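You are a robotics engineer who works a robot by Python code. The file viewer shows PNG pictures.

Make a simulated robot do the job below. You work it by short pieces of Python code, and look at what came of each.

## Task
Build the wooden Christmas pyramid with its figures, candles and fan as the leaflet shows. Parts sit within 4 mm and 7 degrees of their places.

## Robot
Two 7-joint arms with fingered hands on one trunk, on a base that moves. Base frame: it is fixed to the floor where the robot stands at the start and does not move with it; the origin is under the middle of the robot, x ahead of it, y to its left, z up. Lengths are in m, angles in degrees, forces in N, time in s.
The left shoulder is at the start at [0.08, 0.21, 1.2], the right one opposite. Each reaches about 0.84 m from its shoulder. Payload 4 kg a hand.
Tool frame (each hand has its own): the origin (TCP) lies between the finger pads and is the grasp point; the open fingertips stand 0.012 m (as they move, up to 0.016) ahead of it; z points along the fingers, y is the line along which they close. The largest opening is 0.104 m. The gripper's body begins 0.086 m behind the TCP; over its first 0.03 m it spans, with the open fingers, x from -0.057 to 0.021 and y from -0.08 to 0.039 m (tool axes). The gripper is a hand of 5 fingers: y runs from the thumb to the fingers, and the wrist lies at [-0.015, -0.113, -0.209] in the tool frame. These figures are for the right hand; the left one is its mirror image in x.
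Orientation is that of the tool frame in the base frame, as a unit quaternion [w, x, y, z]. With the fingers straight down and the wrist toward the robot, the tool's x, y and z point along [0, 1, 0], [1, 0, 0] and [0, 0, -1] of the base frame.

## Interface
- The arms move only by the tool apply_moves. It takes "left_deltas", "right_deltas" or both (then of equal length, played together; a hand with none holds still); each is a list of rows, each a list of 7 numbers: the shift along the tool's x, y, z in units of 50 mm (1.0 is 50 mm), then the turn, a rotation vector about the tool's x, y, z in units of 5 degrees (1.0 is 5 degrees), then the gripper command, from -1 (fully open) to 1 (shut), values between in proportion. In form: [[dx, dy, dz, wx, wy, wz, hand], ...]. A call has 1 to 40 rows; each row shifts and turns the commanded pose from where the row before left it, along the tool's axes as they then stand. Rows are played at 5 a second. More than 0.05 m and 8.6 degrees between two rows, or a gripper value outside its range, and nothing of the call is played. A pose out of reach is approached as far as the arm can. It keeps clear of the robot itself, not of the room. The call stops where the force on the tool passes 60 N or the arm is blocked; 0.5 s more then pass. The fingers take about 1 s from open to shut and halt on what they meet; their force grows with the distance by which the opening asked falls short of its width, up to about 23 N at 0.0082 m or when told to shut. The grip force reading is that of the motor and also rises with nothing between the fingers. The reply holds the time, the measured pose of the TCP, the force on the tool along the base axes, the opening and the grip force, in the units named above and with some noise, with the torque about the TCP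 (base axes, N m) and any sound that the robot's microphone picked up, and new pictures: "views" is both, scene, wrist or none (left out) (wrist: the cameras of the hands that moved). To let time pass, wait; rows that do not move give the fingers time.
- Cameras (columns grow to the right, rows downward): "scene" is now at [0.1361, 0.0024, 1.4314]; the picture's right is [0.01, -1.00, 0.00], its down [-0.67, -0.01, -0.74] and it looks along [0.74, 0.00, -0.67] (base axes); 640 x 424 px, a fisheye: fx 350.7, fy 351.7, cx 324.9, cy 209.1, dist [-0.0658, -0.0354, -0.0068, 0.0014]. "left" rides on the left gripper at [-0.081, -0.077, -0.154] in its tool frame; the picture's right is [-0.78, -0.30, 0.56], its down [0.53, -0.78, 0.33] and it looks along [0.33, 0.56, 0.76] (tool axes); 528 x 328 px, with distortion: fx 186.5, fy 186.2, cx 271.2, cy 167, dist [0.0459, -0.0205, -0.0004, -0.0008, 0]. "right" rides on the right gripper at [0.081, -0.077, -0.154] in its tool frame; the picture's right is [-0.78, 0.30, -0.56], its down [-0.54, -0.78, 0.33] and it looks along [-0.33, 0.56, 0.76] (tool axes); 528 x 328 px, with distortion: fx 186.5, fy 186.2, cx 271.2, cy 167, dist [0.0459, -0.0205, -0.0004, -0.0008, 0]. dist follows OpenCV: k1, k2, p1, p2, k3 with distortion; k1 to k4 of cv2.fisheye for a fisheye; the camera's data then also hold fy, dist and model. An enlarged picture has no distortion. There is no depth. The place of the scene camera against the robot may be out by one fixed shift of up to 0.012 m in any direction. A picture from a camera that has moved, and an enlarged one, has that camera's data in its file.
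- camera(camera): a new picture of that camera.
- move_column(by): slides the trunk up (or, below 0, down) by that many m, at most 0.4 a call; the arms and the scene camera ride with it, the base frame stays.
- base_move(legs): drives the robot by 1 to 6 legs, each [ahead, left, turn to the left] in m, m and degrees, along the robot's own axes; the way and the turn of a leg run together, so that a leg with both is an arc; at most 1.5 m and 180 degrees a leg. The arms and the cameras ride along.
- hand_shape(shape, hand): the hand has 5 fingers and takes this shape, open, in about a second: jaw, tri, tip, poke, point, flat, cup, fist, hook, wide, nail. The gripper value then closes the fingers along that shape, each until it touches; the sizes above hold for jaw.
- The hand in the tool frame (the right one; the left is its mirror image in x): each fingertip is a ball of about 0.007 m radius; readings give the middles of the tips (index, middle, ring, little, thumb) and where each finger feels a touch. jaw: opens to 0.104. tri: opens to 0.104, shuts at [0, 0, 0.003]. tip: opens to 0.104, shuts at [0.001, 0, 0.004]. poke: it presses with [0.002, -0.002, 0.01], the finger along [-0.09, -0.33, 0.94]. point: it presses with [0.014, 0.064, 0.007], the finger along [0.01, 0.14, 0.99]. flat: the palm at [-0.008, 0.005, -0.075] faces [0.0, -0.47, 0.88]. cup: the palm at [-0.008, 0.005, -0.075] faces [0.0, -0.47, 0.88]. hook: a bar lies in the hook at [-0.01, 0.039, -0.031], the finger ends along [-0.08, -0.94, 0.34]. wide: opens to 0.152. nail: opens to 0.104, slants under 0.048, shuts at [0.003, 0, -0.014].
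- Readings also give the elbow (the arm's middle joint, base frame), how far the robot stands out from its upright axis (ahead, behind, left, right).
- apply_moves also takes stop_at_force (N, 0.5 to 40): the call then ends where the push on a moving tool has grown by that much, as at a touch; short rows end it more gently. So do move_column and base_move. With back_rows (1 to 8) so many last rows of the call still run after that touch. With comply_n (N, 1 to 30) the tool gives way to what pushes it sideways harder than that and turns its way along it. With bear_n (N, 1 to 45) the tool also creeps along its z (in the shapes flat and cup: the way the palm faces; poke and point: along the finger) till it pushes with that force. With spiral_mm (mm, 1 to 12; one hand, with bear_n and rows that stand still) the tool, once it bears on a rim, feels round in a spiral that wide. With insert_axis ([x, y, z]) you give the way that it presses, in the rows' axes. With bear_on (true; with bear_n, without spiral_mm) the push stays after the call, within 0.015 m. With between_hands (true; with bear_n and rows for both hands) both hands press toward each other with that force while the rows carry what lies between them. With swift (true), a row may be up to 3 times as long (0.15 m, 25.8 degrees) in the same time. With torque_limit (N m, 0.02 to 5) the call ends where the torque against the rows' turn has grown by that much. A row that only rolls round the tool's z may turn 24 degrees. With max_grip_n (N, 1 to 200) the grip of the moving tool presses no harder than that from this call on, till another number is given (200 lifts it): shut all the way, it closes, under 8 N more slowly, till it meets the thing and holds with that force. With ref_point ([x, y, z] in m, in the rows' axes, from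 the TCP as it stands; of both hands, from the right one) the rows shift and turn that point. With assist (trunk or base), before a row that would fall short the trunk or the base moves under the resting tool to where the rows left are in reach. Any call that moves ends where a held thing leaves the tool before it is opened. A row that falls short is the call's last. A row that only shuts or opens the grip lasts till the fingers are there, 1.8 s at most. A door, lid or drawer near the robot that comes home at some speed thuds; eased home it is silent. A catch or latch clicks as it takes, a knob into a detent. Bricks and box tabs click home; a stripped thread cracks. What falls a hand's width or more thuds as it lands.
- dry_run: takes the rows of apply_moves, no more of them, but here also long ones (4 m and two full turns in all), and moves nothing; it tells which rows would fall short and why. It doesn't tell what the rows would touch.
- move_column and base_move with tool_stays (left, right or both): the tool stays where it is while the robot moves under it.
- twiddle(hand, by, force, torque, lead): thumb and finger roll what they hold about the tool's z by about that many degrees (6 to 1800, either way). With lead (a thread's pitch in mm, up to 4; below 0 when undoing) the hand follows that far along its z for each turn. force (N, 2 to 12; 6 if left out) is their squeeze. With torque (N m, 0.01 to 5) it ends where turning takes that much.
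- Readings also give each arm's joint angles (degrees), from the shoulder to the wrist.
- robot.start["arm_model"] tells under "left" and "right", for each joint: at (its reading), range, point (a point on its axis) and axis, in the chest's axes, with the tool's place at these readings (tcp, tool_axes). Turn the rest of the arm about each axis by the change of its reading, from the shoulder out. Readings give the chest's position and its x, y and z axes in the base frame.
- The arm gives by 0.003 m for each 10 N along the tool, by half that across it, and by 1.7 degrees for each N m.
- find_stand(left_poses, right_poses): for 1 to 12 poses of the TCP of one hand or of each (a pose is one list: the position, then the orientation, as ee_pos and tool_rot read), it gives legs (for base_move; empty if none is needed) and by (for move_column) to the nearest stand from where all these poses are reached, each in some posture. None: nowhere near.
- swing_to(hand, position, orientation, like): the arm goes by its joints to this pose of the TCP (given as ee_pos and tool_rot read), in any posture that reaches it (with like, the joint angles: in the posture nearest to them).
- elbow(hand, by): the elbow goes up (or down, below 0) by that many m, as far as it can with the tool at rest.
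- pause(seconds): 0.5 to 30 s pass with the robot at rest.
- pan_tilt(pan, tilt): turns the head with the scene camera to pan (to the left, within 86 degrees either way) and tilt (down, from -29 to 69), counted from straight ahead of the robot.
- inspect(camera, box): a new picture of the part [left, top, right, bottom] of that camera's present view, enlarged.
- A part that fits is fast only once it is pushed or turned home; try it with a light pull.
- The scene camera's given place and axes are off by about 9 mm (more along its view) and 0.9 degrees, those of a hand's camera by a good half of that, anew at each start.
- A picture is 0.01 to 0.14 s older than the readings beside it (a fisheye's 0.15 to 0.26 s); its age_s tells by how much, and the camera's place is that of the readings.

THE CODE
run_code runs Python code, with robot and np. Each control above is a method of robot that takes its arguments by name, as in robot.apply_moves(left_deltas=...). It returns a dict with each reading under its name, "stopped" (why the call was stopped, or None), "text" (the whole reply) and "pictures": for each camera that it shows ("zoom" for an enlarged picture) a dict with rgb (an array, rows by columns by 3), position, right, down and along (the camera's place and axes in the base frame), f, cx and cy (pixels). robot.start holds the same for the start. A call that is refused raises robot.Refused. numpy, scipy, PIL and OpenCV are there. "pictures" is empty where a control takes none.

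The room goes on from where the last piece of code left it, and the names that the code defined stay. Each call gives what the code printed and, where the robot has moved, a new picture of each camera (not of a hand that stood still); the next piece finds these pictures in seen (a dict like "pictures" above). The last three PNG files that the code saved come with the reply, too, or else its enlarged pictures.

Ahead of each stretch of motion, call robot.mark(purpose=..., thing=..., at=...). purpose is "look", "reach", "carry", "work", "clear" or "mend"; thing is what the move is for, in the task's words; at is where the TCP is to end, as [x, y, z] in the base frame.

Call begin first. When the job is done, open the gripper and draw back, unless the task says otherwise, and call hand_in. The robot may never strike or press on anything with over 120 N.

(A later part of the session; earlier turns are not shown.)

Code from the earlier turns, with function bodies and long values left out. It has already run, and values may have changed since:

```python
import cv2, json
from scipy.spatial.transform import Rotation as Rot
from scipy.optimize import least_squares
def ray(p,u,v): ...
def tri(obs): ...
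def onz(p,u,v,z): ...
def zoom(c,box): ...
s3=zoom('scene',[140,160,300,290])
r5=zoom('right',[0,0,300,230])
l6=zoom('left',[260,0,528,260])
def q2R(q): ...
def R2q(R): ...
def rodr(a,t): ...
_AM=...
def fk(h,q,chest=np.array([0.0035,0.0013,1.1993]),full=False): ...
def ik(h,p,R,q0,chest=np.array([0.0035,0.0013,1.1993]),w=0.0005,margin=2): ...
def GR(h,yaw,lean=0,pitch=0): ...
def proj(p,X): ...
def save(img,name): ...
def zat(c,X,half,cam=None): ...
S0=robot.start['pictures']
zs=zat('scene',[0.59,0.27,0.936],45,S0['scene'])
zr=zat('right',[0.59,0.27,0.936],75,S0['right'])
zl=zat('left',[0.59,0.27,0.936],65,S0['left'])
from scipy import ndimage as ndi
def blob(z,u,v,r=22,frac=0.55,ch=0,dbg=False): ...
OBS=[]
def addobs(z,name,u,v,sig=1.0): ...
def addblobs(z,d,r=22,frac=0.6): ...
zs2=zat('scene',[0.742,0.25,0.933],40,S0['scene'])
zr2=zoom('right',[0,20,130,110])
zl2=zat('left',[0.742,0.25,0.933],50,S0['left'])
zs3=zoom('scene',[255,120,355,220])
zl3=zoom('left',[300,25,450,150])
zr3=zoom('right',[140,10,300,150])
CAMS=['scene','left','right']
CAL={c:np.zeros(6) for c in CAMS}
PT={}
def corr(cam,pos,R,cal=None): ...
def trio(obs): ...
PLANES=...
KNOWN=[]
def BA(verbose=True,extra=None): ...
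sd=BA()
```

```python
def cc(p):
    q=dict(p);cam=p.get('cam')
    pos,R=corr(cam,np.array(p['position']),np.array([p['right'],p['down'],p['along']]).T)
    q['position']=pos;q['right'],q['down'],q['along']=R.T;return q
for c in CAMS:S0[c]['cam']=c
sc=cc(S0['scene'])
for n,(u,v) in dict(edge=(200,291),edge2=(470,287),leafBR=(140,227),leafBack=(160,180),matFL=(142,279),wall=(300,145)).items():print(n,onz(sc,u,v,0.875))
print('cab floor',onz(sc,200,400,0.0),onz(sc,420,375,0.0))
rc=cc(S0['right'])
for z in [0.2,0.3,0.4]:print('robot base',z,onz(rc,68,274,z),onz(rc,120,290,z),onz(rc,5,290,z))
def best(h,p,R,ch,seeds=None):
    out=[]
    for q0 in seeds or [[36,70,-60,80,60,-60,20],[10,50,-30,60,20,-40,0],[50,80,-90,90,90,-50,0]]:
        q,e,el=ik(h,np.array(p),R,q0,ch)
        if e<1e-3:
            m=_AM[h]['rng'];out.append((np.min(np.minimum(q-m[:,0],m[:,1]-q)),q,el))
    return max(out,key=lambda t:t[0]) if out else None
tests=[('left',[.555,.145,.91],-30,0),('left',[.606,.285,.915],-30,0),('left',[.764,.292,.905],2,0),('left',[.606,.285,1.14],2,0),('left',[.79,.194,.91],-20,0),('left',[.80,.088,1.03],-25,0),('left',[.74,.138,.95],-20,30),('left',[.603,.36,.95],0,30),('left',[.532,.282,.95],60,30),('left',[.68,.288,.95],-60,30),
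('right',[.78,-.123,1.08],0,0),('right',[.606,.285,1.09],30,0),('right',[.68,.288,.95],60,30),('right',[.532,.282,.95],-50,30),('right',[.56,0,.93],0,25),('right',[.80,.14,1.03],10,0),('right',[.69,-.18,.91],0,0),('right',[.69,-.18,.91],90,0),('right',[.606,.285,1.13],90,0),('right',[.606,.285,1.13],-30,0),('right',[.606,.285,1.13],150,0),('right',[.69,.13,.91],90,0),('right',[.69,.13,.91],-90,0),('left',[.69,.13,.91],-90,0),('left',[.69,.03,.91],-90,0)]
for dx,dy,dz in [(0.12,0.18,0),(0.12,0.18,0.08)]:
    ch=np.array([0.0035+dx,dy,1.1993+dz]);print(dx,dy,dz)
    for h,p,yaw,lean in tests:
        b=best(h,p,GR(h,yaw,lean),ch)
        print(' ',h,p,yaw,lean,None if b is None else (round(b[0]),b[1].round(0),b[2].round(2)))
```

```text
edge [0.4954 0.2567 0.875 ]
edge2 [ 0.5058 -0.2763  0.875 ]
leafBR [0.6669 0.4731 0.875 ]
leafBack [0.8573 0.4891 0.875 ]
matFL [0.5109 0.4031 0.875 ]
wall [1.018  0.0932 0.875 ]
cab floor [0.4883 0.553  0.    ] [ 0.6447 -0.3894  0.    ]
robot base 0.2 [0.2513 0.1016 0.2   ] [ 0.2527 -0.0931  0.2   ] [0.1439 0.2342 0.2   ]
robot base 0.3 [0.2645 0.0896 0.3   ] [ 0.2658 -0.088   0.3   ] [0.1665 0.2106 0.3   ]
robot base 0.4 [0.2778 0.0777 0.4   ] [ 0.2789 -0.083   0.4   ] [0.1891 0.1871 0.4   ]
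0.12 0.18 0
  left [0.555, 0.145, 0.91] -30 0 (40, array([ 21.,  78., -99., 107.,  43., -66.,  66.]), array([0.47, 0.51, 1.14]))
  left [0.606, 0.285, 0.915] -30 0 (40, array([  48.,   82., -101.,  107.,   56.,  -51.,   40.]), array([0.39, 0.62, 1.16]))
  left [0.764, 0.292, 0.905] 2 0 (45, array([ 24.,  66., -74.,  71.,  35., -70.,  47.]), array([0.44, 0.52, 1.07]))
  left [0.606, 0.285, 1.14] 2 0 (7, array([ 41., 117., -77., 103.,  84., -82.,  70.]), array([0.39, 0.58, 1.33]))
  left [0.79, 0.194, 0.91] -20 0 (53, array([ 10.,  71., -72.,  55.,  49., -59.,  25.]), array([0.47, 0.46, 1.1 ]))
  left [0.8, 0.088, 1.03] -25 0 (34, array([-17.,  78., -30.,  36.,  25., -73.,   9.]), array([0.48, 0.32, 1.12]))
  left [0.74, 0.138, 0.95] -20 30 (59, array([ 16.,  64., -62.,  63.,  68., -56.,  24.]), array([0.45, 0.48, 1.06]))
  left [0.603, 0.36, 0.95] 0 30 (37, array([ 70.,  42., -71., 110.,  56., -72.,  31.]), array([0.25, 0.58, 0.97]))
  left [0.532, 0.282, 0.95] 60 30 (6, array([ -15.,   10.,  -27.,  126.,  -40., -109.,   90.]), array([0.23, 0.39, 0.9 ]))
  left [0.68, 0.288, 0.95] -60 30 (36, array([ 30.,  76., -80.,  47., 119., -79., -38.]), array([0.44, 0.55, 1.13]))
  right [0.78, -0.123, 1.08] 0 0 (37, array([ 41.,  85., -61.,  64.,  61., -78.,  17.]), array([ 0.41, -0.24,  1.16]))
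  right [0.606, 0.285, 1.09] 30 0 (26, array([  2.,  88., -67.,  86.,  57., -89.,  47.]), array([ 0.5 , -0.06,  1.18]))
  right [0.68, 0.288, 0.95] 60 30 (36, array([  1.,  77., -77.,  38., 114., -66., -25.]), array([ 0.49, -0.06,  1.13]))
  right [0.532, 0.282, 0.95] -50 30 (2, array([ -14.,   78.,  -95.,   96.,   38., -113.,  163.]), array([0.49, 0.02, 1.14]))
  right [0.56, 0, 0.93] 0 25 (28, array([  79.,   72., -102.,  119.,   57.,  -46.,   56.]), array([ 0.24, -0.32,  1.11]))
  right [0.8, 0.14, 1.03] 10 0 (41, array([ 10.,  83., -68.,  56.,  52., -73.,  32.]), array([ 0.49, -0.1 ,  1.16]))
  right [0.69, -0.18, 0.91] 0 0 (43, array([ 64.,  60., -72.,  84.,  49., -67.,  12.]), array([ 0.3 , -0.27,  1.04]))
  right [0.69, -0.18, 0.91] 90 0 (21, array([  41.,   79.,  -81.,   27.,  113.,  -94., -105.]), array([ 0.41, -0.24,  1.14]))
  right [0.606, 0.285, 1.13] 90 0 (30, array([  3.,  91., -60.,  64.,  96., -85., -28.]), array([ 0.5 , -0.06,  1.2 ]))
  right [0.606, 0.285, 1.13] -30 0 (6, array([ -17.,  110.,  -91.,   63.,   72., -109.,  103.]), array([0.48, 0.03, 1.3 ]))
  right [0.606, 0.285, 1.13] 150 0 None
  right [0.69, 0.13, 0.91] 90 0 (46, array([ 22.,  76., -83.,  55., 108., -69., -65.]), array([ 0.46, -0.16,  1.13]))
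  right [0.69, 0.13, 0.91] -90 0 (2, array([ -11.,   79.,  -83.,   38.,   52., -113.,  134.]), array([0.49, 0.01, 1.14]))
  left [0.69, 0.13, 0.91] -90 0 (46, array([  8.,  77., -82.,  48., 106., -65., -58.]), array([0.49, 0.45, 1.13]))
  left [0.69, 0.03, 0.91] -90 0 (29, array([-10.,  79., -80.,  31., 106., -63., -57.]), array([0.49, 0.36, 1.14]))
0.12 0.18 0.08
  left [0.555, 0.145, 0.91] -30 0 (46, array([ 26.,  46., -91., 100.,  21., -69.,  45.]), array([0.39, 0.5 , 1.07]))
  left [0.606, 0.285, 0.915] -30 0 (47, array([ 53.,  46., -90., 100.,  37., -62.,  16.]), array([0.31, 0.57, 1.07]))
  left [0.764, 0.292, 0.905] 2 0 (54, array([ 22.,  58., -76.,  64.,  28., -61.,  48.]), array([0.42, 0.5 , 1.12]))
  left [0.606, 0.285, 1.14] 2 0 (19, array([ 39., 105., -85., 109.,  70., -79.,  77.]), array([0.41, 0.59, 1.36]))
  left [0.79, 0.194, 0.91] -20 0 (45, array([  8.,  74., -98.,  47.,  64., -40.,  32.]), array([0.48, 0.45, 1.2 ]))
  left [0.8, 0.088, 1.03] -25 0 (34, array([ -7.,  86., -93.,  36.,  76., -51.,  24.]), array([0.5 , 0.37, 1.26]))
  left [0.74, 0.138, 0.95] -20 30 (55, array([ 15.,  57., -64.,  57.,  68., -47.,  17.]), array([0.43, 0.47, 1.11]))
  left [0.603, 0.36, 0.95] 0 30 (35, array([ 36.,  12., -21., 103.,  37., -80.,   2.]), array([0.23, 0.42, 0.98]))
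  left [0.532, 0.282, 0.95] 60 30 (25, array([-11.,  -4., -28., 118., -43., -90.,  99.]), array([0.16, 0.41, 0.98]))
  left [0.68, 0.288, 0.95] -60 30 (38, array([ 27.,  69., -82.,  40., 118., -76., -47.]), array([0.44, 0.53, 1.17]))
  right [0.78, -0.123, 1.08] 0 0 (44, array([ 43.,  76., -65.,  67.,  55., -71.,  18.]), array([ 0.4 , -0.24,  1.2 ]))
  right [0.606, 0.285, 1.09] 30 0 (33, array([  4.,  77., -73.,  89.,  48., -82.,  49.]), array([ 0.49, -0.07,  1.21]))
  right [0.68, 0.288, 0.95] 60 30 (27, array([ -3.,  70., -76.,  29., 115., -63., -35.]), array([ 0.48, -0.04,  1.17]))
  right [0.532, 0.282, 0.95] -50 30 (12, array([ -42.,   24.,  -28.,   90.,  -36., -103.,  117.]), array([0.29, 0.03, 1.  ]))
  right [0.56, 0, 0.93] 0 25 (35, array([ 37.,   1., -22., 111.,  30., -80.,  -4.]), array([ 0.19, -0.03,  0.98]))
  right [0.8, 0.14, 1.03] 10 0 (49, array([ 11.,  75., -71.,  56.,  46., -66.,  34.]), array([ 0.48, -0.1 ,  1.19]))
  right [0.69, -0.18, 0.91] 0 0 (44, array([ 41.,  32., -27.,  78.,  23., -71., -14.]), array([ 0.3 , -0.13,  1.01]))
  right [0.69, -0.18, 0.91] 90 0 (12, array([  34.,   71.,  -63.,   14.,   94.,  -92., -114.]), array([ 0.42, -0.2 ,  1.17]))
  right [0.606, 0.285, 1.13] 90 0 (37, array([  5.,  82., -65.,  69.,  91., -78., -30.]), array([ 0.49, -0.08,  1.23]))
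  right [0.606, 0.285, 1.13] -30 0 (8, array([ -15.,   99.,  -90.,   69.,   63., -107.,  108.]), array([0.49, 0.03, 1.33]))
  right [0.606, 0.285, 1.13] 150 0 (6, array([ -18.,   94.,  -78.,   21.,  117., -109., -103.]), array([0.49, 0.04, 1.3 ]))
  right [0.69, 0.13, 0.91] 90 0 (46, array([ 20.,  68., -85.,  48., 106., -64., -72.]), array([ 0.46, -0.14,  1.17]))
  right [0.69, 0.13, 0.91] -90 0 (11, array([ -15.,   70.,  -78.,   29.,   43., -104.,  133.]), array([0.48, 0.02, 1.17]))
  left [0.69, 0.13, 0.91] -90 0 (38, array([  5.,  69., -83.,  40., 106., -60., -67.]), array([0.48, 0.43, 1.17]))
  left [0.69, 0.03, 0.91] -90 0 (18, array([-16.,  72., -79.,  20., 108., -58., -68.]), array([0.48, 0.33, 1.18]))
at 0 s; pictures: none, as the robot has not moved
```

```python
from scipy.spatial.transform import Slerp
ST=dict(robot.start)
GRIP={'left':-1.0,'right':-1.0}
def upd(r,show=True):
    ST.update({k:v for k,v in r.items() if k not in('pictures','text')})
    if r.get('stopped'):print('STOPPED:',r['stopped'])
    return r
def pose(h): return np.array(ST[h+'_ee_pos']),q2R(ST[h+'_tool_rot'])
def rep(h):
    print(h,'p',np.array(ST[h+'_ee_pos']),'F',ST[h+'_force'],'T',ST[h+'_ft_torque'],'w',ST[h+'_gripper_width'],'gf',ST[h+'_gripper_force'],'q',ST[h+'_joint angles'],'el',ST[h+'_elbow'],'t',ST['t'])
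for o in OBS:o['st']=0
robot.mark(purpose='reach',thing='stand at the pyramid parts',at=[0.657,0.447,1.265])
upd(robot.move_column(by=0.05))
r=upd(robot.base_move(legs=[[0.12,0.18,0]]));print(r['text'])
robot.mark(purpose='reach',thing='shaft with platter',at=[0.69,-0.17,1.19])
r=upd(robot.swing_to(hand='right',position=[0.69,-0.17,1.19],orientation=R2q(GR('right',0,10)),like=[55,85,-65,85,65,-75,15]));rep('right')
```

```text
t: 3.5
left_ee_pos: [0.656, 0.4536, 1.2641]
left_tool_rot: [0.001, 0.704, 0.71, -0.003]
left_force: [0.0, -0.2, -0.6]
left_ft_torque: [0.02, 0.0, 0.05]
left_gripper_width: 0.1039
left_gripper_force: 0.1
left_shape: jaw
left_fingertips: [[-0.006, 0.0587, 0.0029], [0.0109, 0.0587, 0.004], [0.0279, 0.0599, 0.0], [0.0425, 0.0573, -0.0187], [-0.0009, -0.0585, 0.0023]]
left_joint angles: [36.5, 87.6, -31.3, 85.0, 51.9, -115.5, 22.4]
left_elbow: [0.4294, 0.5823, 1.2187]
right_ee_pos: [0.6004, 0.0714, 1.2409]
right_tool_rot: [-0.001, 0.705, 0.709, -0.002]
right_force: [0.2, 0.1, 0.1]
right_ft_torque: [-0.03, 0.01, -0.03]
right_gripper_width: 0.1038
right_gripper_force: 0.1
right_shape: jaw
right_fingertips: [[0.0062, 0.0584, 0.0027], [-0.0108, 0.0591, 0.0041], [-0.028, 0.0595, 0.0005], [-0.0432, 0.0573, -0.0192], [-0.0005, -0.0591, 0.0019]]
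right_joint angles: [-48.3, 85.3, 35.7, 99.8, -63.9, -115.5, -30.8]
right_elbow: [0.3868, 0.2041, 1.2107]
trunk travel left (down, up): [-0.624, 0.216]
robot x, y, heading: [0.1173, 0.1821, 0.4]
stands out: [0.615, 0.27, 0.472, 0.299]
chest position: [0.1219, 0.1862, 1.2484]
chest axes: [[1.0, 0.0066, -0.0032], [-0.0066, 1.0, -0.0016], [0.0032, 0.0017, 1.0]]
head pan, tilt: [0.4, 41.9]
right p [ 0.691  -0.1694  1.191 ] F [-0.1, 0.0, -0.8] T [0.02, 0.02, -0.01] w 0.1036 gf 0.1 q [59.4, 87.2, -52.6, 76.6, 77.0, -87.0, 15.8] el [0.3403, -0.2902, 1.2167] t 8.1
at 8 s; pictures: scene, right, left
```

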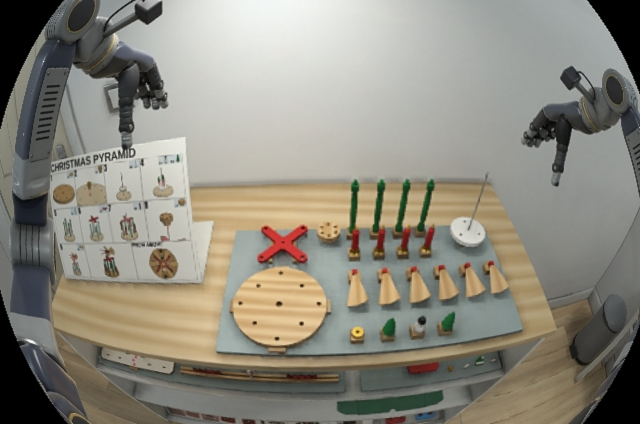

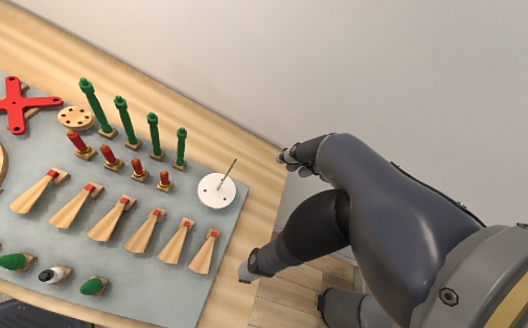

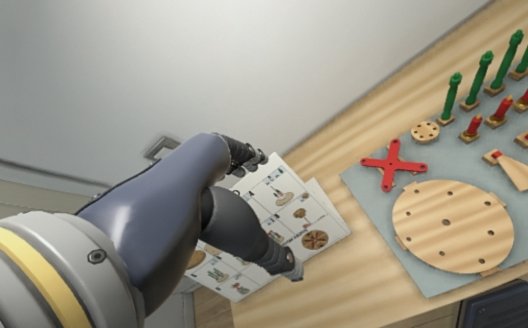

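```python
a=zoom('scene',[48,150,128,230]);b=zoom('scene',[112,140,192,220]);c=zoom('scene',[55,205,200,290])
```

```text
at 8 s; pictures: 028_zoom.png, 029_zoom.png, 030_zoom.png
```

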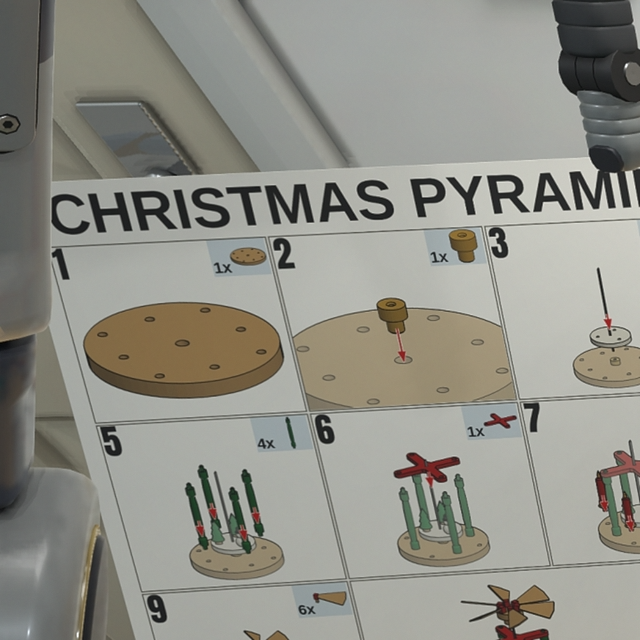

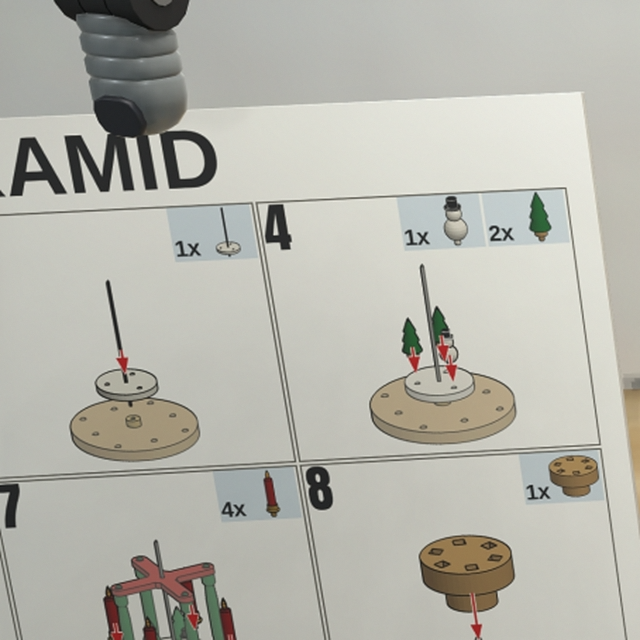

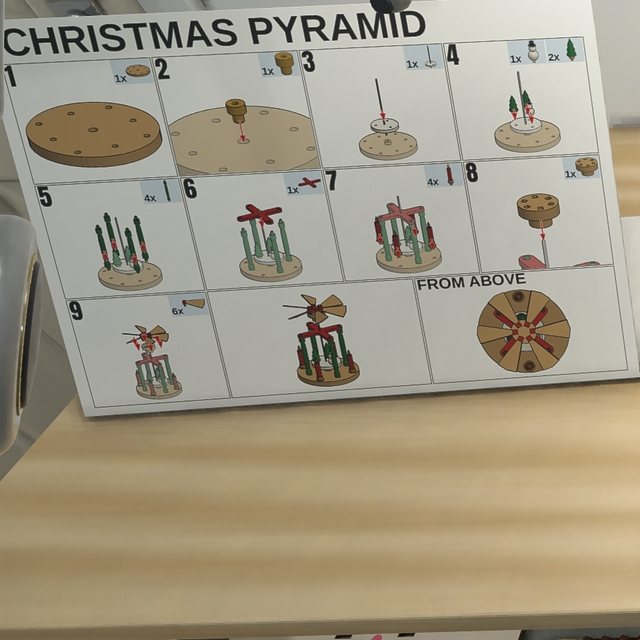

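```python
a=zoom('scene',[58,240,102,284]);b=zoom('scene',[90,240,134,284]);c=zoom('scene',[142,240,186,284])
```

```text
at 8 s; pictures: 031_zoom.png, 032_zoom.png, 033_zoom.png
```

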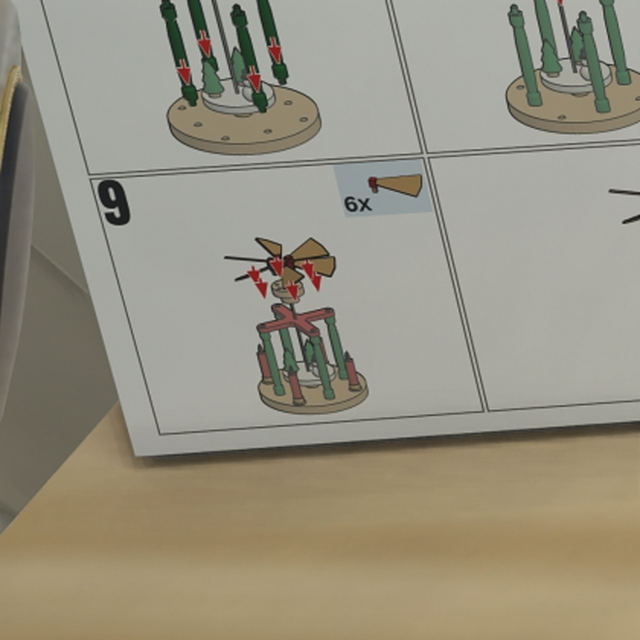

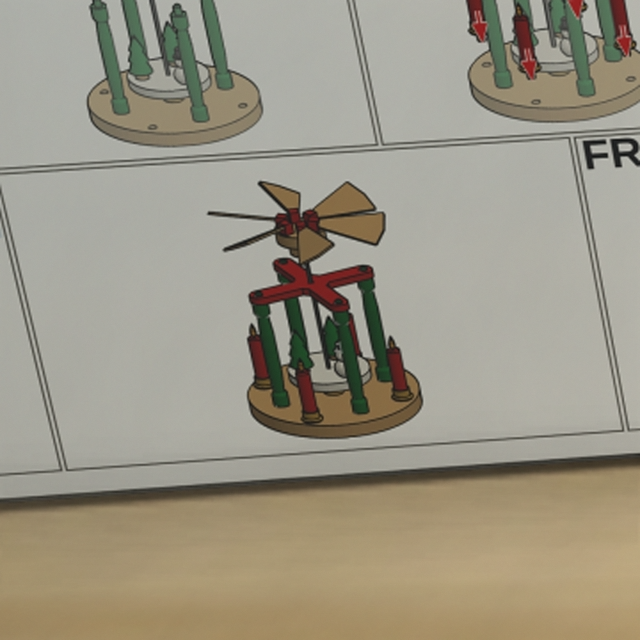

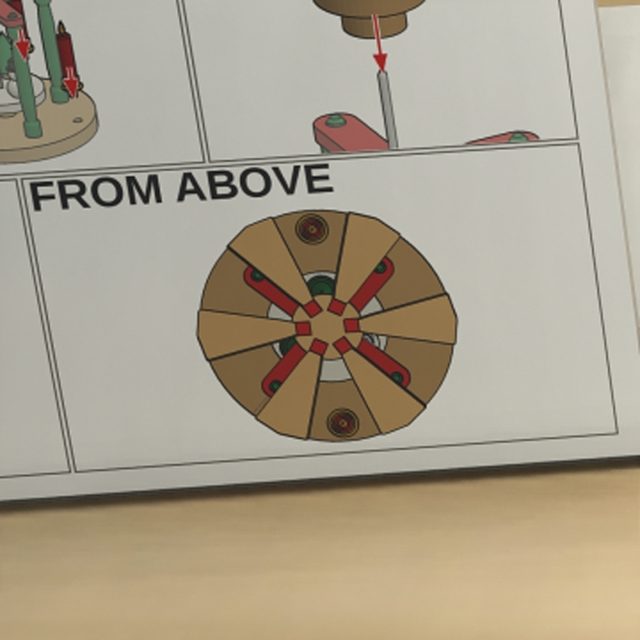

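```python
DIAM={n:0.0078 for n in PLANES[0]+PLANES[1]};DIAM.update({n:0.0075 for n in PLANES[2]});DIAM.update(B0=0.0115,X0=0.005,D1=0.006,D2=0.006,D3=0.006)
def camnow(c):
    p=robot.camera(camera=c)['pictures'][c];p['cam']=c;return p
def zc(c,X,half,cam=None):
    # zoom centred on the calibrated projection of X
    cam=cam or camnow(c)
    u,v=proj(cc(cam),np.array(X,float))[0];H,W=cam['rgb'].shape[:2]
    if not(0<=u<W and 0<=v<H):return None
    hx=half;hy=half if c=='scene' else half*H/W
    u=np.clip(u,hx,W-hx);v=np.clip(v,hy,H-hy)
    z=zoom(c,[round(u-hx),round(v-hy),round(u+hx),round(v+hy)]);z['cam']=c;return z
def auto(c,groups,half,tol=0.6,tag=1):
    cam=camnow(c);out=[]
    for g in groups:
        z=zc(c,np.mean([PT[n] for n in g],0),half,cam)
        if z is None:continue
        zq=cc(z);H,W=z['rgb'].shape[:2];im=z['rgb'].copy();msg=[]
        for n in g:
            u,v=proj(zq,PT[n])[0];dep=(PT[n]-zq['position'])@zq['along']
            ring=proj(zq,PT[n]+DIAM[n]/2*np.array([[np.cos(a),np.sin(a),0] for a in np.linspace(0,6.283,24)]))
            dpx=2*np.sqrt(cv2.contourArea(ring.astype(np.float32))/np.pi);rmax=np.abs(ring-[u,v]).max()
            if not(rmax+2<u<W-rmax-2 and rmax+2<v<H-rmax-2) or dpx<5:continue
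            b=blob(z,u,v,int(rmax*1.9+3),0.6)
            if b is None or not 0.75<b[2]/dpx<1.25 or np.hypot(b[0]-u,b[1]-v)>tol*dpx+2:msg.append(n+':x');continue
            addobs(z,n,b[0],b[1]);OBS[-1]['st']=tag;msg.append('%s:%.1f,%.1f(%.2f)'%(n,b[0]-u,b[1]-v,b[2]/dpx))
            cv2.circle(im,(int(round(b[0])),int(round(b[1]))),2,(0,255,255),-1)
        print(c,' '.join(msg));out.append(im)
    return out
GB=PLANES[0];GX=PLANES[1];GH=PLANES[2];GD=['D1','D2','D3']
a=auto('scene',[GB,GX,GH,GD],45)
b=auto('left',[GB,GX+GH],70)
c=auto('right',[GH,GD],45)
sd=BA()
for n in ['B0','X0','Hb','D1','T1']:print(n,PT[n],(sd[n]*1e3).round(1))
```

```text
scene B0:6.3,9.4(1.10) Cb:5.5,8.3(1.11) Cr:6.6,9.2(1.11) Cf:7.0,11.0(1.12) Cl:6.0,9.8(1.11) Pbr:6.0,8.6(1.11) Pfr:6.9,10.1(1.12) Pfl:6.3,10.4(1.12) Pbl:5.6,8.9(1.10)
scene X0:5.8,8.1(1.13) Xbl:5.2,7.7(1.18) Xbr:5.3,7.2(1.17) Xfl:6.1,8.8(1.18) Xfr:6.2,8.6(1.19)
scene Hb:5.1,6.9(0.98) Hbr:5.3,7.0(0.97) Hfr:5.5,7.1(0.99) Hf:5.5,7.4(0.95) Hfl:5.4,7.3(0.98) Hbl:5.3,7.0(0.98)
scene D1:7.3,3.5(1.10) D2:8.0,3.5(1.09) D3:7.5,4.0(1.10)
left B0:3.0,1.4(1.08) Cb:2.4,1.4(1.08) Cr:1.4,1.8(1.09) Cf:3.3,1.2(1.10) Cl:3.7,1.2(1.09) Pbr:2.0,1.6(1.08) Pfr:2.2,1.4(1.09) Pfl:3.7,1.3(1.10) Pbl:3.0,1.3(1.08)
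left X0:2.9,1.5(1.07) Xbl:2.9,1.2(1.15) Xbr:2.2,1.7(1.16) Xfl:x Xfr:2.7,1.5(1.15) Hb:1.6,1.9(0.93) Hbr:1.6,2.1(0.94) Hfr:1.5,2.1(0.94) Hf:1.8,2.0(0.93) Hfl:2.0,1.8(0.92) Hbl:1.8,1.9(0.93)
right Hb:x Hbr:-13.2,-0.6(0.98) Hfr:-14.3,-0.4(0.98) Hf:x Hfl:-15.5,-0.8(0.98) Hbl:x
right D1:x D2:-8.2,4.6(1.10) D3:x
scene mm [-1.5 11.7  9.9] deg [ 0.36 -0.4  -0.25] sd [2.7 3.1 2.9] [0.14 0.1  0.05] rms 0.39
left mm [-3.  -3.4 -7.6] deg [ 0.66  0.4  -0.34] sd [2.6 2.9 2.6] [0.17 0.13 0.08] rms 0.6
right mm [ 1.8  0.3 -1.5] deg [-0.04  0.13 -0.64] sd [2.3 2.9 2.7] [0.14 0.19 0.12] rms 0.36
worst [('F1', 'left', np.float64(2.1)), ('F1', 'scene', np.float64(1.4)), ('F4', 'left', np.float64(1.0)), ('F3', 'left', np.float64(0.8)), ('Cf', 'scene', np.float64(0.8))]
B0 [0.6032 0.2789 0.9121] [3.3 2.4 2.2]
X0 [0.7585 0.2863 0.9137] [3.3 2.5 2.1]
Hb [0.8028 0.1902 0.9262] [3.3 2.5 2. ]
D1 [ 0.7998 -0.1218  0.9407] [4.  2.8 3.1]
T1 [0.7943 0.1372 1.0522] [3.7 2.6 2.3]
at 8 s; pictures: 041_zoom.png, 043_zoom.png, 044_zoom.png
```

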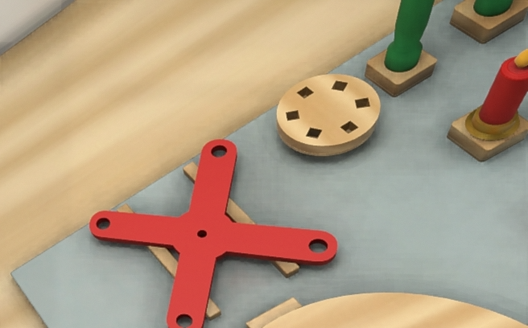

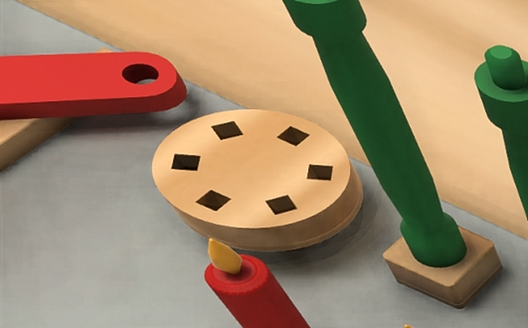

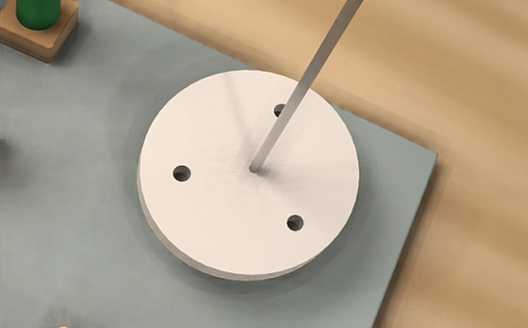

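```python
DIAM.update({n:0.0085 for n in PLANES[0][1:]});DIAM.update({n:0.009 for n in PLANES[1][1:]});DIAM.update({n:0.0072 for n in PLANES[2]});DIAM.update(B0=0.0126,X0=0.0055,D1=0.0065,D2=0.0065,D3=0.0065)
for h in ['left','right']:
    for nm,cam,st in [('0',S0[h],robot.start),('1',camnow(h),ST),('1b',camnow(h),ST)]:
        p=np.array(st[h+'_ee_pos']);R=q2R(st[h+'_tool_rot'])
        print(h,nm,R.T@(cam['position']-p),R.T@cam['right'],R.T@cam['along'],cam['position'])
for i in range(2):print(camnow('scene')['position'],camnow('scene')['along'])
OBS[:]=[o for o in OBS if not(o['cam']=='right' and o.get('st')==1) and o['name']!='F1']
c=auto('right',[GH,GD],45)
zb_s=zc('scene',[0.555,0.14,0.91],20);zb_r=zc('right',[0.555,0.06,0.92],40);zb_s2=zc('scene',[0.555,0.03,0.92],45)
print(zb_s['f'],zb_s2['f'])
```

```text
left 0 [-0.0809 -0.0771 -0.1538] [-0.7756 -0.2976  0.5567] [0.3335 0.5556 0.7616] [0.4606 0.1861 1.3695]
left 1 [-0.0818 -0.0779 -0.1533] [-0.7727 -0.2979  0.5605] [0.3366 0.5563 0.7598] [0.5789 0.3706 1.419 ]
left 1b [-0.0818 -0.0779 -0.1533] [-0.7727 -0.2979  0.5605] [0.3366 0.5563 0.7598] [0.5789 0.3706 1.419 ]
right 0 [ 0.0811 -0.0774 -0.1529] [-0.7741  0.2966 -0.5592] [-0.3356  0.5567  0.7598] [ 0.4029 -0.035   1.3451]
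right 1 [ 0.0806 -0.0781 -0.1545] [-0.7753  0.295  -0.5585] [-0.3357  0.5563  0.76  ] [ 0.6128 -0.1171  1.3572]
right 1b [ 0.0806 -0.0781 -0.1545] [-0.7753  0.295  -0.5585] [-0.3357  0.5563  0.76  ] [ 0.6128 -0.1171  1.3572]
[0.2551 0.1841 1.476 ] [ 0.7417  0.0101 -0.6706]
[0.2551 0.1841 1.476 ] [ 0.7417  0.0101 -0.6706]
right Hb:-0.6,-0.0(1.00) Hbr:-0.3,0.1(1.01) Hfr:-0.5,0.1(1.00) Hf:-0.9,0.2(1.00) Hfl:-0.4,0.0(1.00) Hbl:-0.9,-0.0(1.00)
right D1:x D2:0.2,0.4(0.99) D3:2.9,0.1(0.99)
2387.5 1907.5
at 8 s; pictures: 057_zoom.png, 059_zoom.png, 061_zoom.png
```

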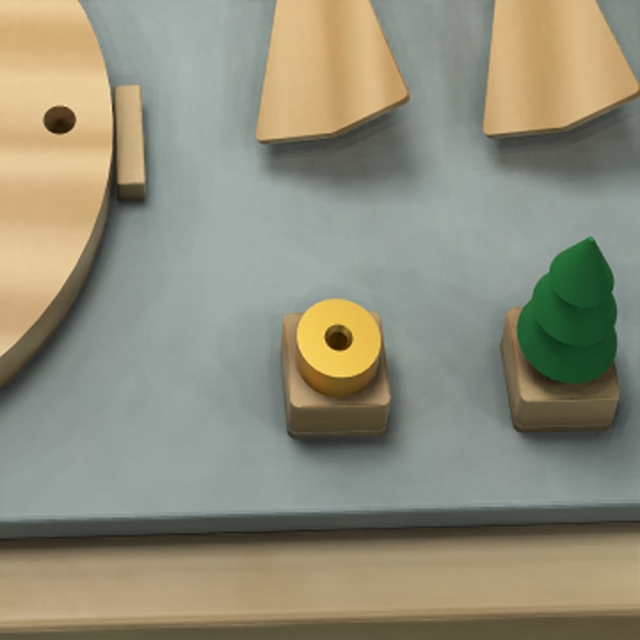

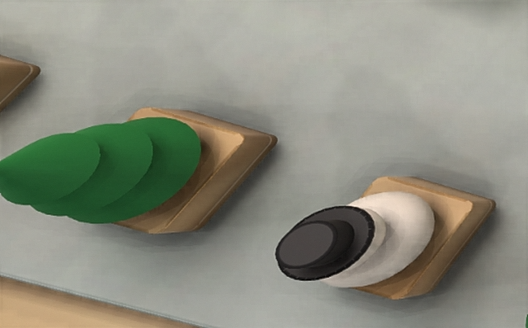

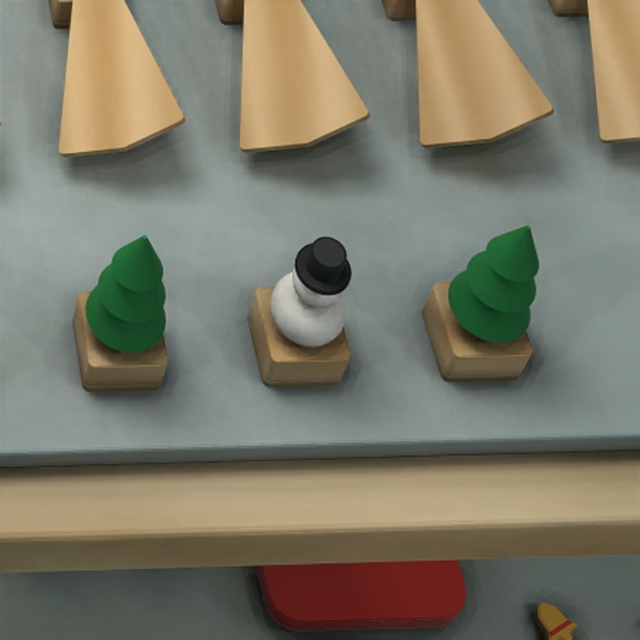

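```python
OBS[:]=[o for o in OBS if not(o['cam']=='right' and o.get('st')==1 and o['name']=='D3')]
s3['cam']='scene';r5['cam']='right';l6['cam']='left'
addobs(zb_s,'BR',338.7,338.3,1);addobs(s3,'BR',490,436.5,1.5);addobs(r5,'BR',200.7,198,1.5);addobs(l6,'BR',284.3,254.5,1.5)
sd=BA();print(PT['BR'],PT['B0'])
CMD={}
def g_of(w): return float(np.clip(1-2*w/0.104,-1,1))
def plan(h,wps,v=0.20,wv=38,blend=0.04,start=None,g0=None,minrows=2,ease=True):
    """wps: list of (p,R,grip) ; returns list of (p,R,g) at 5 Hz on a rounded path"""
    p0,Rs=start if start is not None else pose(h)
    P=[np.array(p0,float)];RR=[Rs];G=[GRIP[h] if g0 is None else g0]
    for w in wps:
        P.append(np.array(w[0],float));RR.append(RR[-1] if w[1] is None else w[1]);G.append(G[-1] if len(w)<3 or w[2] is None else w[2])
    V=[v]+[w[3] if len(w)>3 else v for w in wps]
    T=[0]
    for i in range(1,len(P)):
        ang=np.degrees(Rot.from_matrix(RR[i-1].T@RR[i]).magnitude())
        T.append(T[-1]+max(np.linalg.norm(P[i]-P[i-1])/V[i],ang/wv,abs(G[i]-G[i-1])/3.0,1e-3))
    T=np.array(T);P=np.array(P);sl=Slerp(T,Rot.from_matrix(np.array(RR)))
    def pos(t):
        for i in range(1,len(P)-1):
            a=min(blend,0.5*np.linalg.norm(P[i]-P[i-1]),0.5*np.linalg.norm(P[i+1]-P[i]))
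            if a<1e-4:continue
            t0=T[i]-a/np.linalg.norm(P[i]-P[i-1])*(T[i]-T[i-1]);t1=T[i]+a/np.linalg.norm(P[i+1]-P[i])*(T[i+1]-T[i])
            if t0<t<t1:
                s=0.5*(t-t0)/(T[i]-t0) if t<T[i] else 0.5+0.5*(t-T[i])/(t1-T[i])
                A=np.array([np.interp(t0,T,P[:,k]) for k in range(3)]);B=np.array([np.interp(t1,T,P[:,k]) for k in range(3)])
                return (1-s)**2*A+2*s*(1-s)*P[i]+s*s*B
        return np.array([np.interp(t,T,P[:,k]) for k in range(3)])
    n=max(minrows,int(np.ceil(T[-1]/0.2+(1.0 if ease else 0))))
    wt=np.ones(n)
    if ease and n>2:wt[0]=0.5;wt[-1]=0.5
    ts=np.clip(np.cumsum(wt)/wt.sum()*T[-1],0,T[-1])
    return [(pos(t),sl([t]).as_matrix()[0],float(np.interp(t,T,G))) for t in ts],(np.array(p0,float),Rs)
def torows(pl):
    seq,(p,R)=pl;rows=[]
    for q,Q,g in seq:
        d=R.T@(q-p)/0.05;w=np.degrees(Rot.from_matrix(R.T@Q).as_rotvec())/5
        rows.append([float(x) for x in np.r_[d,w,g]]);p,R=q,Q
    return rows
def go(h,wps,dry=False,kw=None,**k):
    rows=torows(plan(h,wps,**k))
    if dry:
        r=robot.dry_run(**{h+'_deltas':rows});print(len(rows),'rows:',r['text']);return r
    r=upd(robot.apply_moves(**{h+'_deltas':rows},**(kw or {})));GRIP[h]=rows[-1][6];rep(h)
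    p,R=pose(h);tR=[w[1] for w in wps if w[1] is not None]
    print('  err mm',((p-np.array(wps[-1][0]))*1e3).round(1),'deg',np.degrees(Rot.from_matrix(R@tR[-1].T).as_rotvec()).round(1) if tR else '')
    return r
RB=GR('left',-35)
wp=[(PT['BR']+[0,0,0.075],RB,g_of(0.045))]
go('left',wp,dry=True)
```

```text
scene mm [-1.7 11.7  9.7] deg [ 0.38 -0.4  -0.25] sd [2.7 3.1 2.9] [0.13 0.09 0.05] rms 0.35
left mm [-3.2 -3.5 -7.8] deg [ 0.66  0.38 -0.33] sd [2.6 2.9 2.6] [0.17 0.13 0.08] rms 0.52
right mm [ 1.6  0.1 -1.8] deg [-0.02  0.15 -0.63] sd [2.3 2.9 2.7] [0.14 0.19 0.11] rms 0.33
worst [('F4', 'left', np.float64(0.8)), ('Hfr', 'left', np.float64(0.8)), ('Hbr', 'left', np.float64(0.8)), ('Cf', 'left', np.float64(0.8)), ('F2', 'left', np.float64(0.8))]
[0.5417 0.1358 0.9224] [0.6033 0.2791 0.9124]
12 rows: every row is in reach
left fingertips at the last pose, as now bent (base frame): [[0.583, 0.099, 0.994], [0.593, 0.112, 0.993], [0.604, 0.125, 0.997], [0.61, 0.139, 1.016], [0.491, 0.171, 0.995]]
at 8 s; pictures: scene
```

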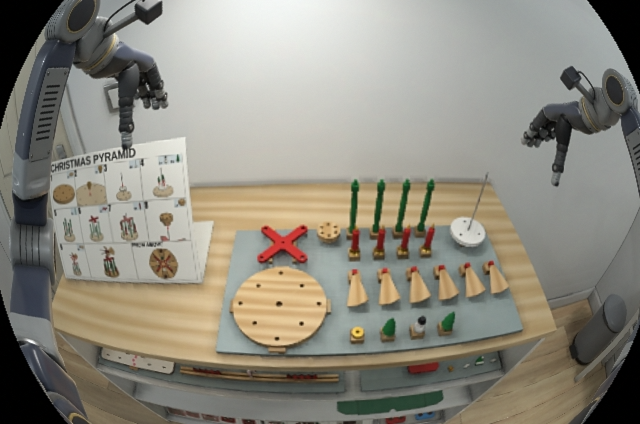

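```python
robot.mark(purpose='reach',thing='bearing',at=[float(x) for x in PT['BR']])
r=upd(robot.hand_shape(shape='tri',hand='left'));print(ST['left_fingertips'])
r=go('left',wp);print(ST['left_fingertips'])
a=zc('scene',pose('left')[0]+[0,0,0.02],60);b=zc('left',PT['BR'],44)
```

```text
[[-0.0086, 0.0581, 0.0035], [0.0095, 0.0587, 0.0036], [0.0246, -0.0074, -0.0532], [0.0372, -0.0089, -0.0567], [-0.0004, -0.0599, 0.0021]]
left p [0.5384 0.1378 0.9973] F [-0.6, 0.2, -0.1] T [0.0, 0.0, 0.01] w 0.0451 gf 0.1 q [18.9, 65.1, -80.5, 109.8, 41.0, -82.0, 48.2] el [0.445, 0.5016, 1.1179] t 12.5
  err mm [-3.3  2.  -0.1] deg [0.2 0.2 0. ]
[[-0.0094, 0.0304, 0.0043], [0.0092, 0.0293, 0.004], [0.025, -0.0075, -0.0565], [0.0364, -0.009, -0.0617], [0.0002, -0.031, 0.0035]]
at 13 s; pictures: scene, left, 067_zoom.png, 069_zoom.png
```

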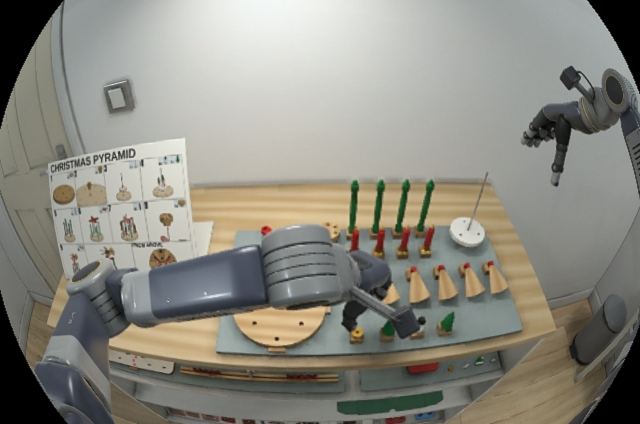

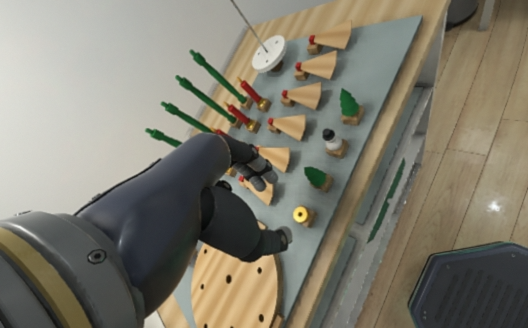

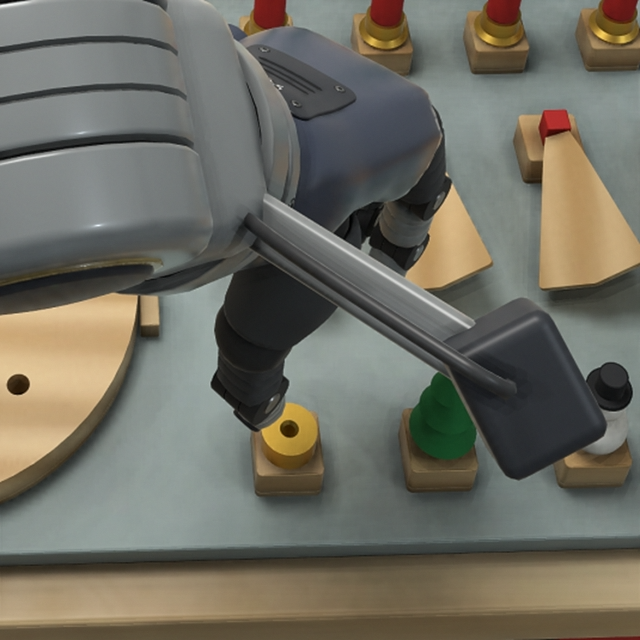

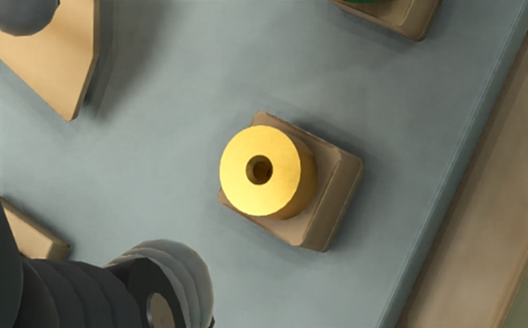

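```python
bb=blob(b,259,169,25,0.6);print(bb)
# outer top rim fit
def fit_rim(z,u,v,r0,r1,ch=None,n=72,sign=-1,angs=None):
    im=z['rgb'].astype(float);im=im.mean(2) if ch is None else (im@np.array(ch,float));im=ndi.gaussian_filter(im,0.8);pts=[]
    for a in (np.linspace(0,2*np.pi,n,endpoint=False) if angs is None else np.radians(angs)):
        rs=np.arange(r0,r1,0.25);pr=ndi.map_coordinates(im,[v+rs*np.sin(a),u+rs*np.cos(a)],order=1,mode='nearest');g=np.gradient(pr)*sign
        k=np.argmax(g if sign else np.abs(np.gradient(pr)));pts.append([u+rs[k]*np.cos(a),v+rs[k]*np.sin(a)])
    pts=np.array(pts,np.float32);keep=np.ones(len(pts),bool)
    for it in range(4):
        (cx,cy),(A,B),th=cv2.fitEllipse(pts[keep]);t=np.radians(th);d=pts-[cx,cy]
        rr=np.hypot((d@[np.cos(t),np.sin(t)])/(A/2),(d@[-np.sin(t),np.cos(t)])/(B/2));e=np.abs(rr-1)*(A+B)/4
        keep=e<max(0.6,np.percentile(e,75))
    return cx,cy,A,B,th,float(np.median(e))
f1=fit_rim(b,260,170,32,54);f2=fit_rim(zb_s,339,338,32,50);print(f1,f2,b['f'])
addobs(b,'BR',f1[0],f1[1],0.7);OBS[-1]['st']=2
_=auto('left',[['B0','Cr','Pfr'],['Cf','Pfl','Pfr'],GD],45,tol=1.0,tag=2)
sd=BA()
for n in ['B0','BR']:print(n,PT[n],(sd[n]*1e3).round(1))
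```

```text
(258.9662966617333, 169.53412267719125, np.float64(28.399254816247904))
(259.60687255859375, 170.13052368164062, 80.84234619140625, 90.5177230834961, 7.029337406158447, 0.15783354670090494) (338.37371826171875, 337.7013854980469, 77.2154541015625, 84.94511413574219, 114.3021469116211, 0.13034189442663013) 1119.8
left B0:-8.6,6.1(0.99) Pfr:-8.4,6.3(1.01)
left Cf:-9.8,8.6(1.02)
left D1:0.3,6.7(0.97) D2:-0.9,6.5(0.99) D3:-0.2,6.5(0.97)
scene mm [-4.4  8.2 12.3] deg [ 0.39 -0.33 -0.27] sd [1.5 2.4 1.5] [0.13 0.08 0.04] rms 0.43
left mm [-5.7 -3.3 -5.3] deg [ 0.94  0.3  -0.48] sd [1.1 1.5 1.7] [0.11 0.09 0.05] rms 0.54
right mm [ 2.  -4.5 -0.9] deg [-0.02  0.19 -0.63] sd [2.  1.6 1.8] [0.13 0.17 0.11] rms 0.39
worst [('Cf', 'left', np.float64(1.2)), ('Pfr', 'left', np.float64(1.1)), ('Cr', 'scene', np.float64(1.0)), ('Cr', 'left', np.float64(1.0)), ('Cf', 'scene', np.float64(0.9))]
B0 [0.608  0.2811 0.9128] [0.7 0.9 2.1]
BR [0.5465 0.1376 0.9224] [1.  0.9 2.6]
at 13 s; pictures: 072_zoom.png, 073_zoom.png, 074_zoom.png
```

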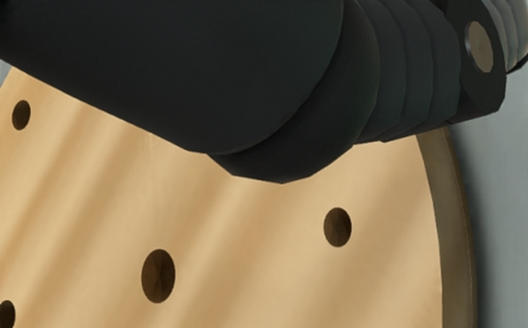

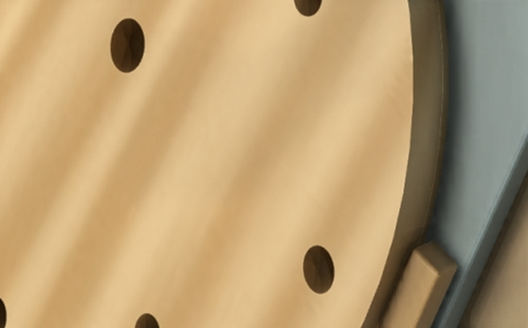

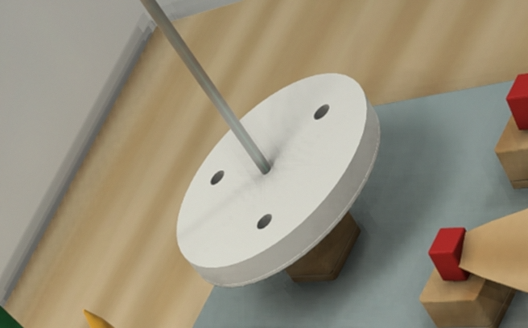

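```python
def tipsw(h):
    p,R=pose(h);return p+np.array(ST[h+'_fingertips'])@R.T
def draw_sph(im,zq,X,r,col=(255,0,0)):
    d=X-zq['position'];L=np.linalg.norm(d);d/=L;a=np.cross(d,[0.3,0.5,0.8]);a/=np.linalg.norm(a);bq=np.cross(d,a)
    pts=proj(zq,np.array([X+r*(np.cos(t)*a+np.sin(t)*bq) for t in np.linspace(0,6.283,40)]))
    cv2.polylines(im,[np.round(pts*16).astype(np.int32)],True,col,1,cv2.LINE_AA,4)
def bright(im,g=0.6): return (255*(im/255.)**g).astype(np.uint8)
T=tipsw('left')
z1=zc('left',T[:2].mean(0),44);z2=zc('left',T[4],44);z3=zc('scene',T[4],22)
ims=[]
for z in (z1,z2,z3):
    im=cv2.resize(bright(z['rgb']),None,fx=2,fy=2,interpolation=cv2.INTER_CUBIC)
    z_=dict(z);z_['f']=z['f']*2;z_['cx']=z['cx']*2+.5;z_['cy']=z['cy']*2+.5
    for k in (0,1,4):
        draw_sph(im,cc(z_),T[k],0.007,(255,0,0));draw_sph(im,z_,T[k],0.007,(0,255,0))
    ims.append(im)
save(ims[0],'a.png');save(ims[1],'b.png');save(ims[2][320:960,320:960],'c.png')
```

```text
at 13 s; pictures: a.png, b.png, c.png
```

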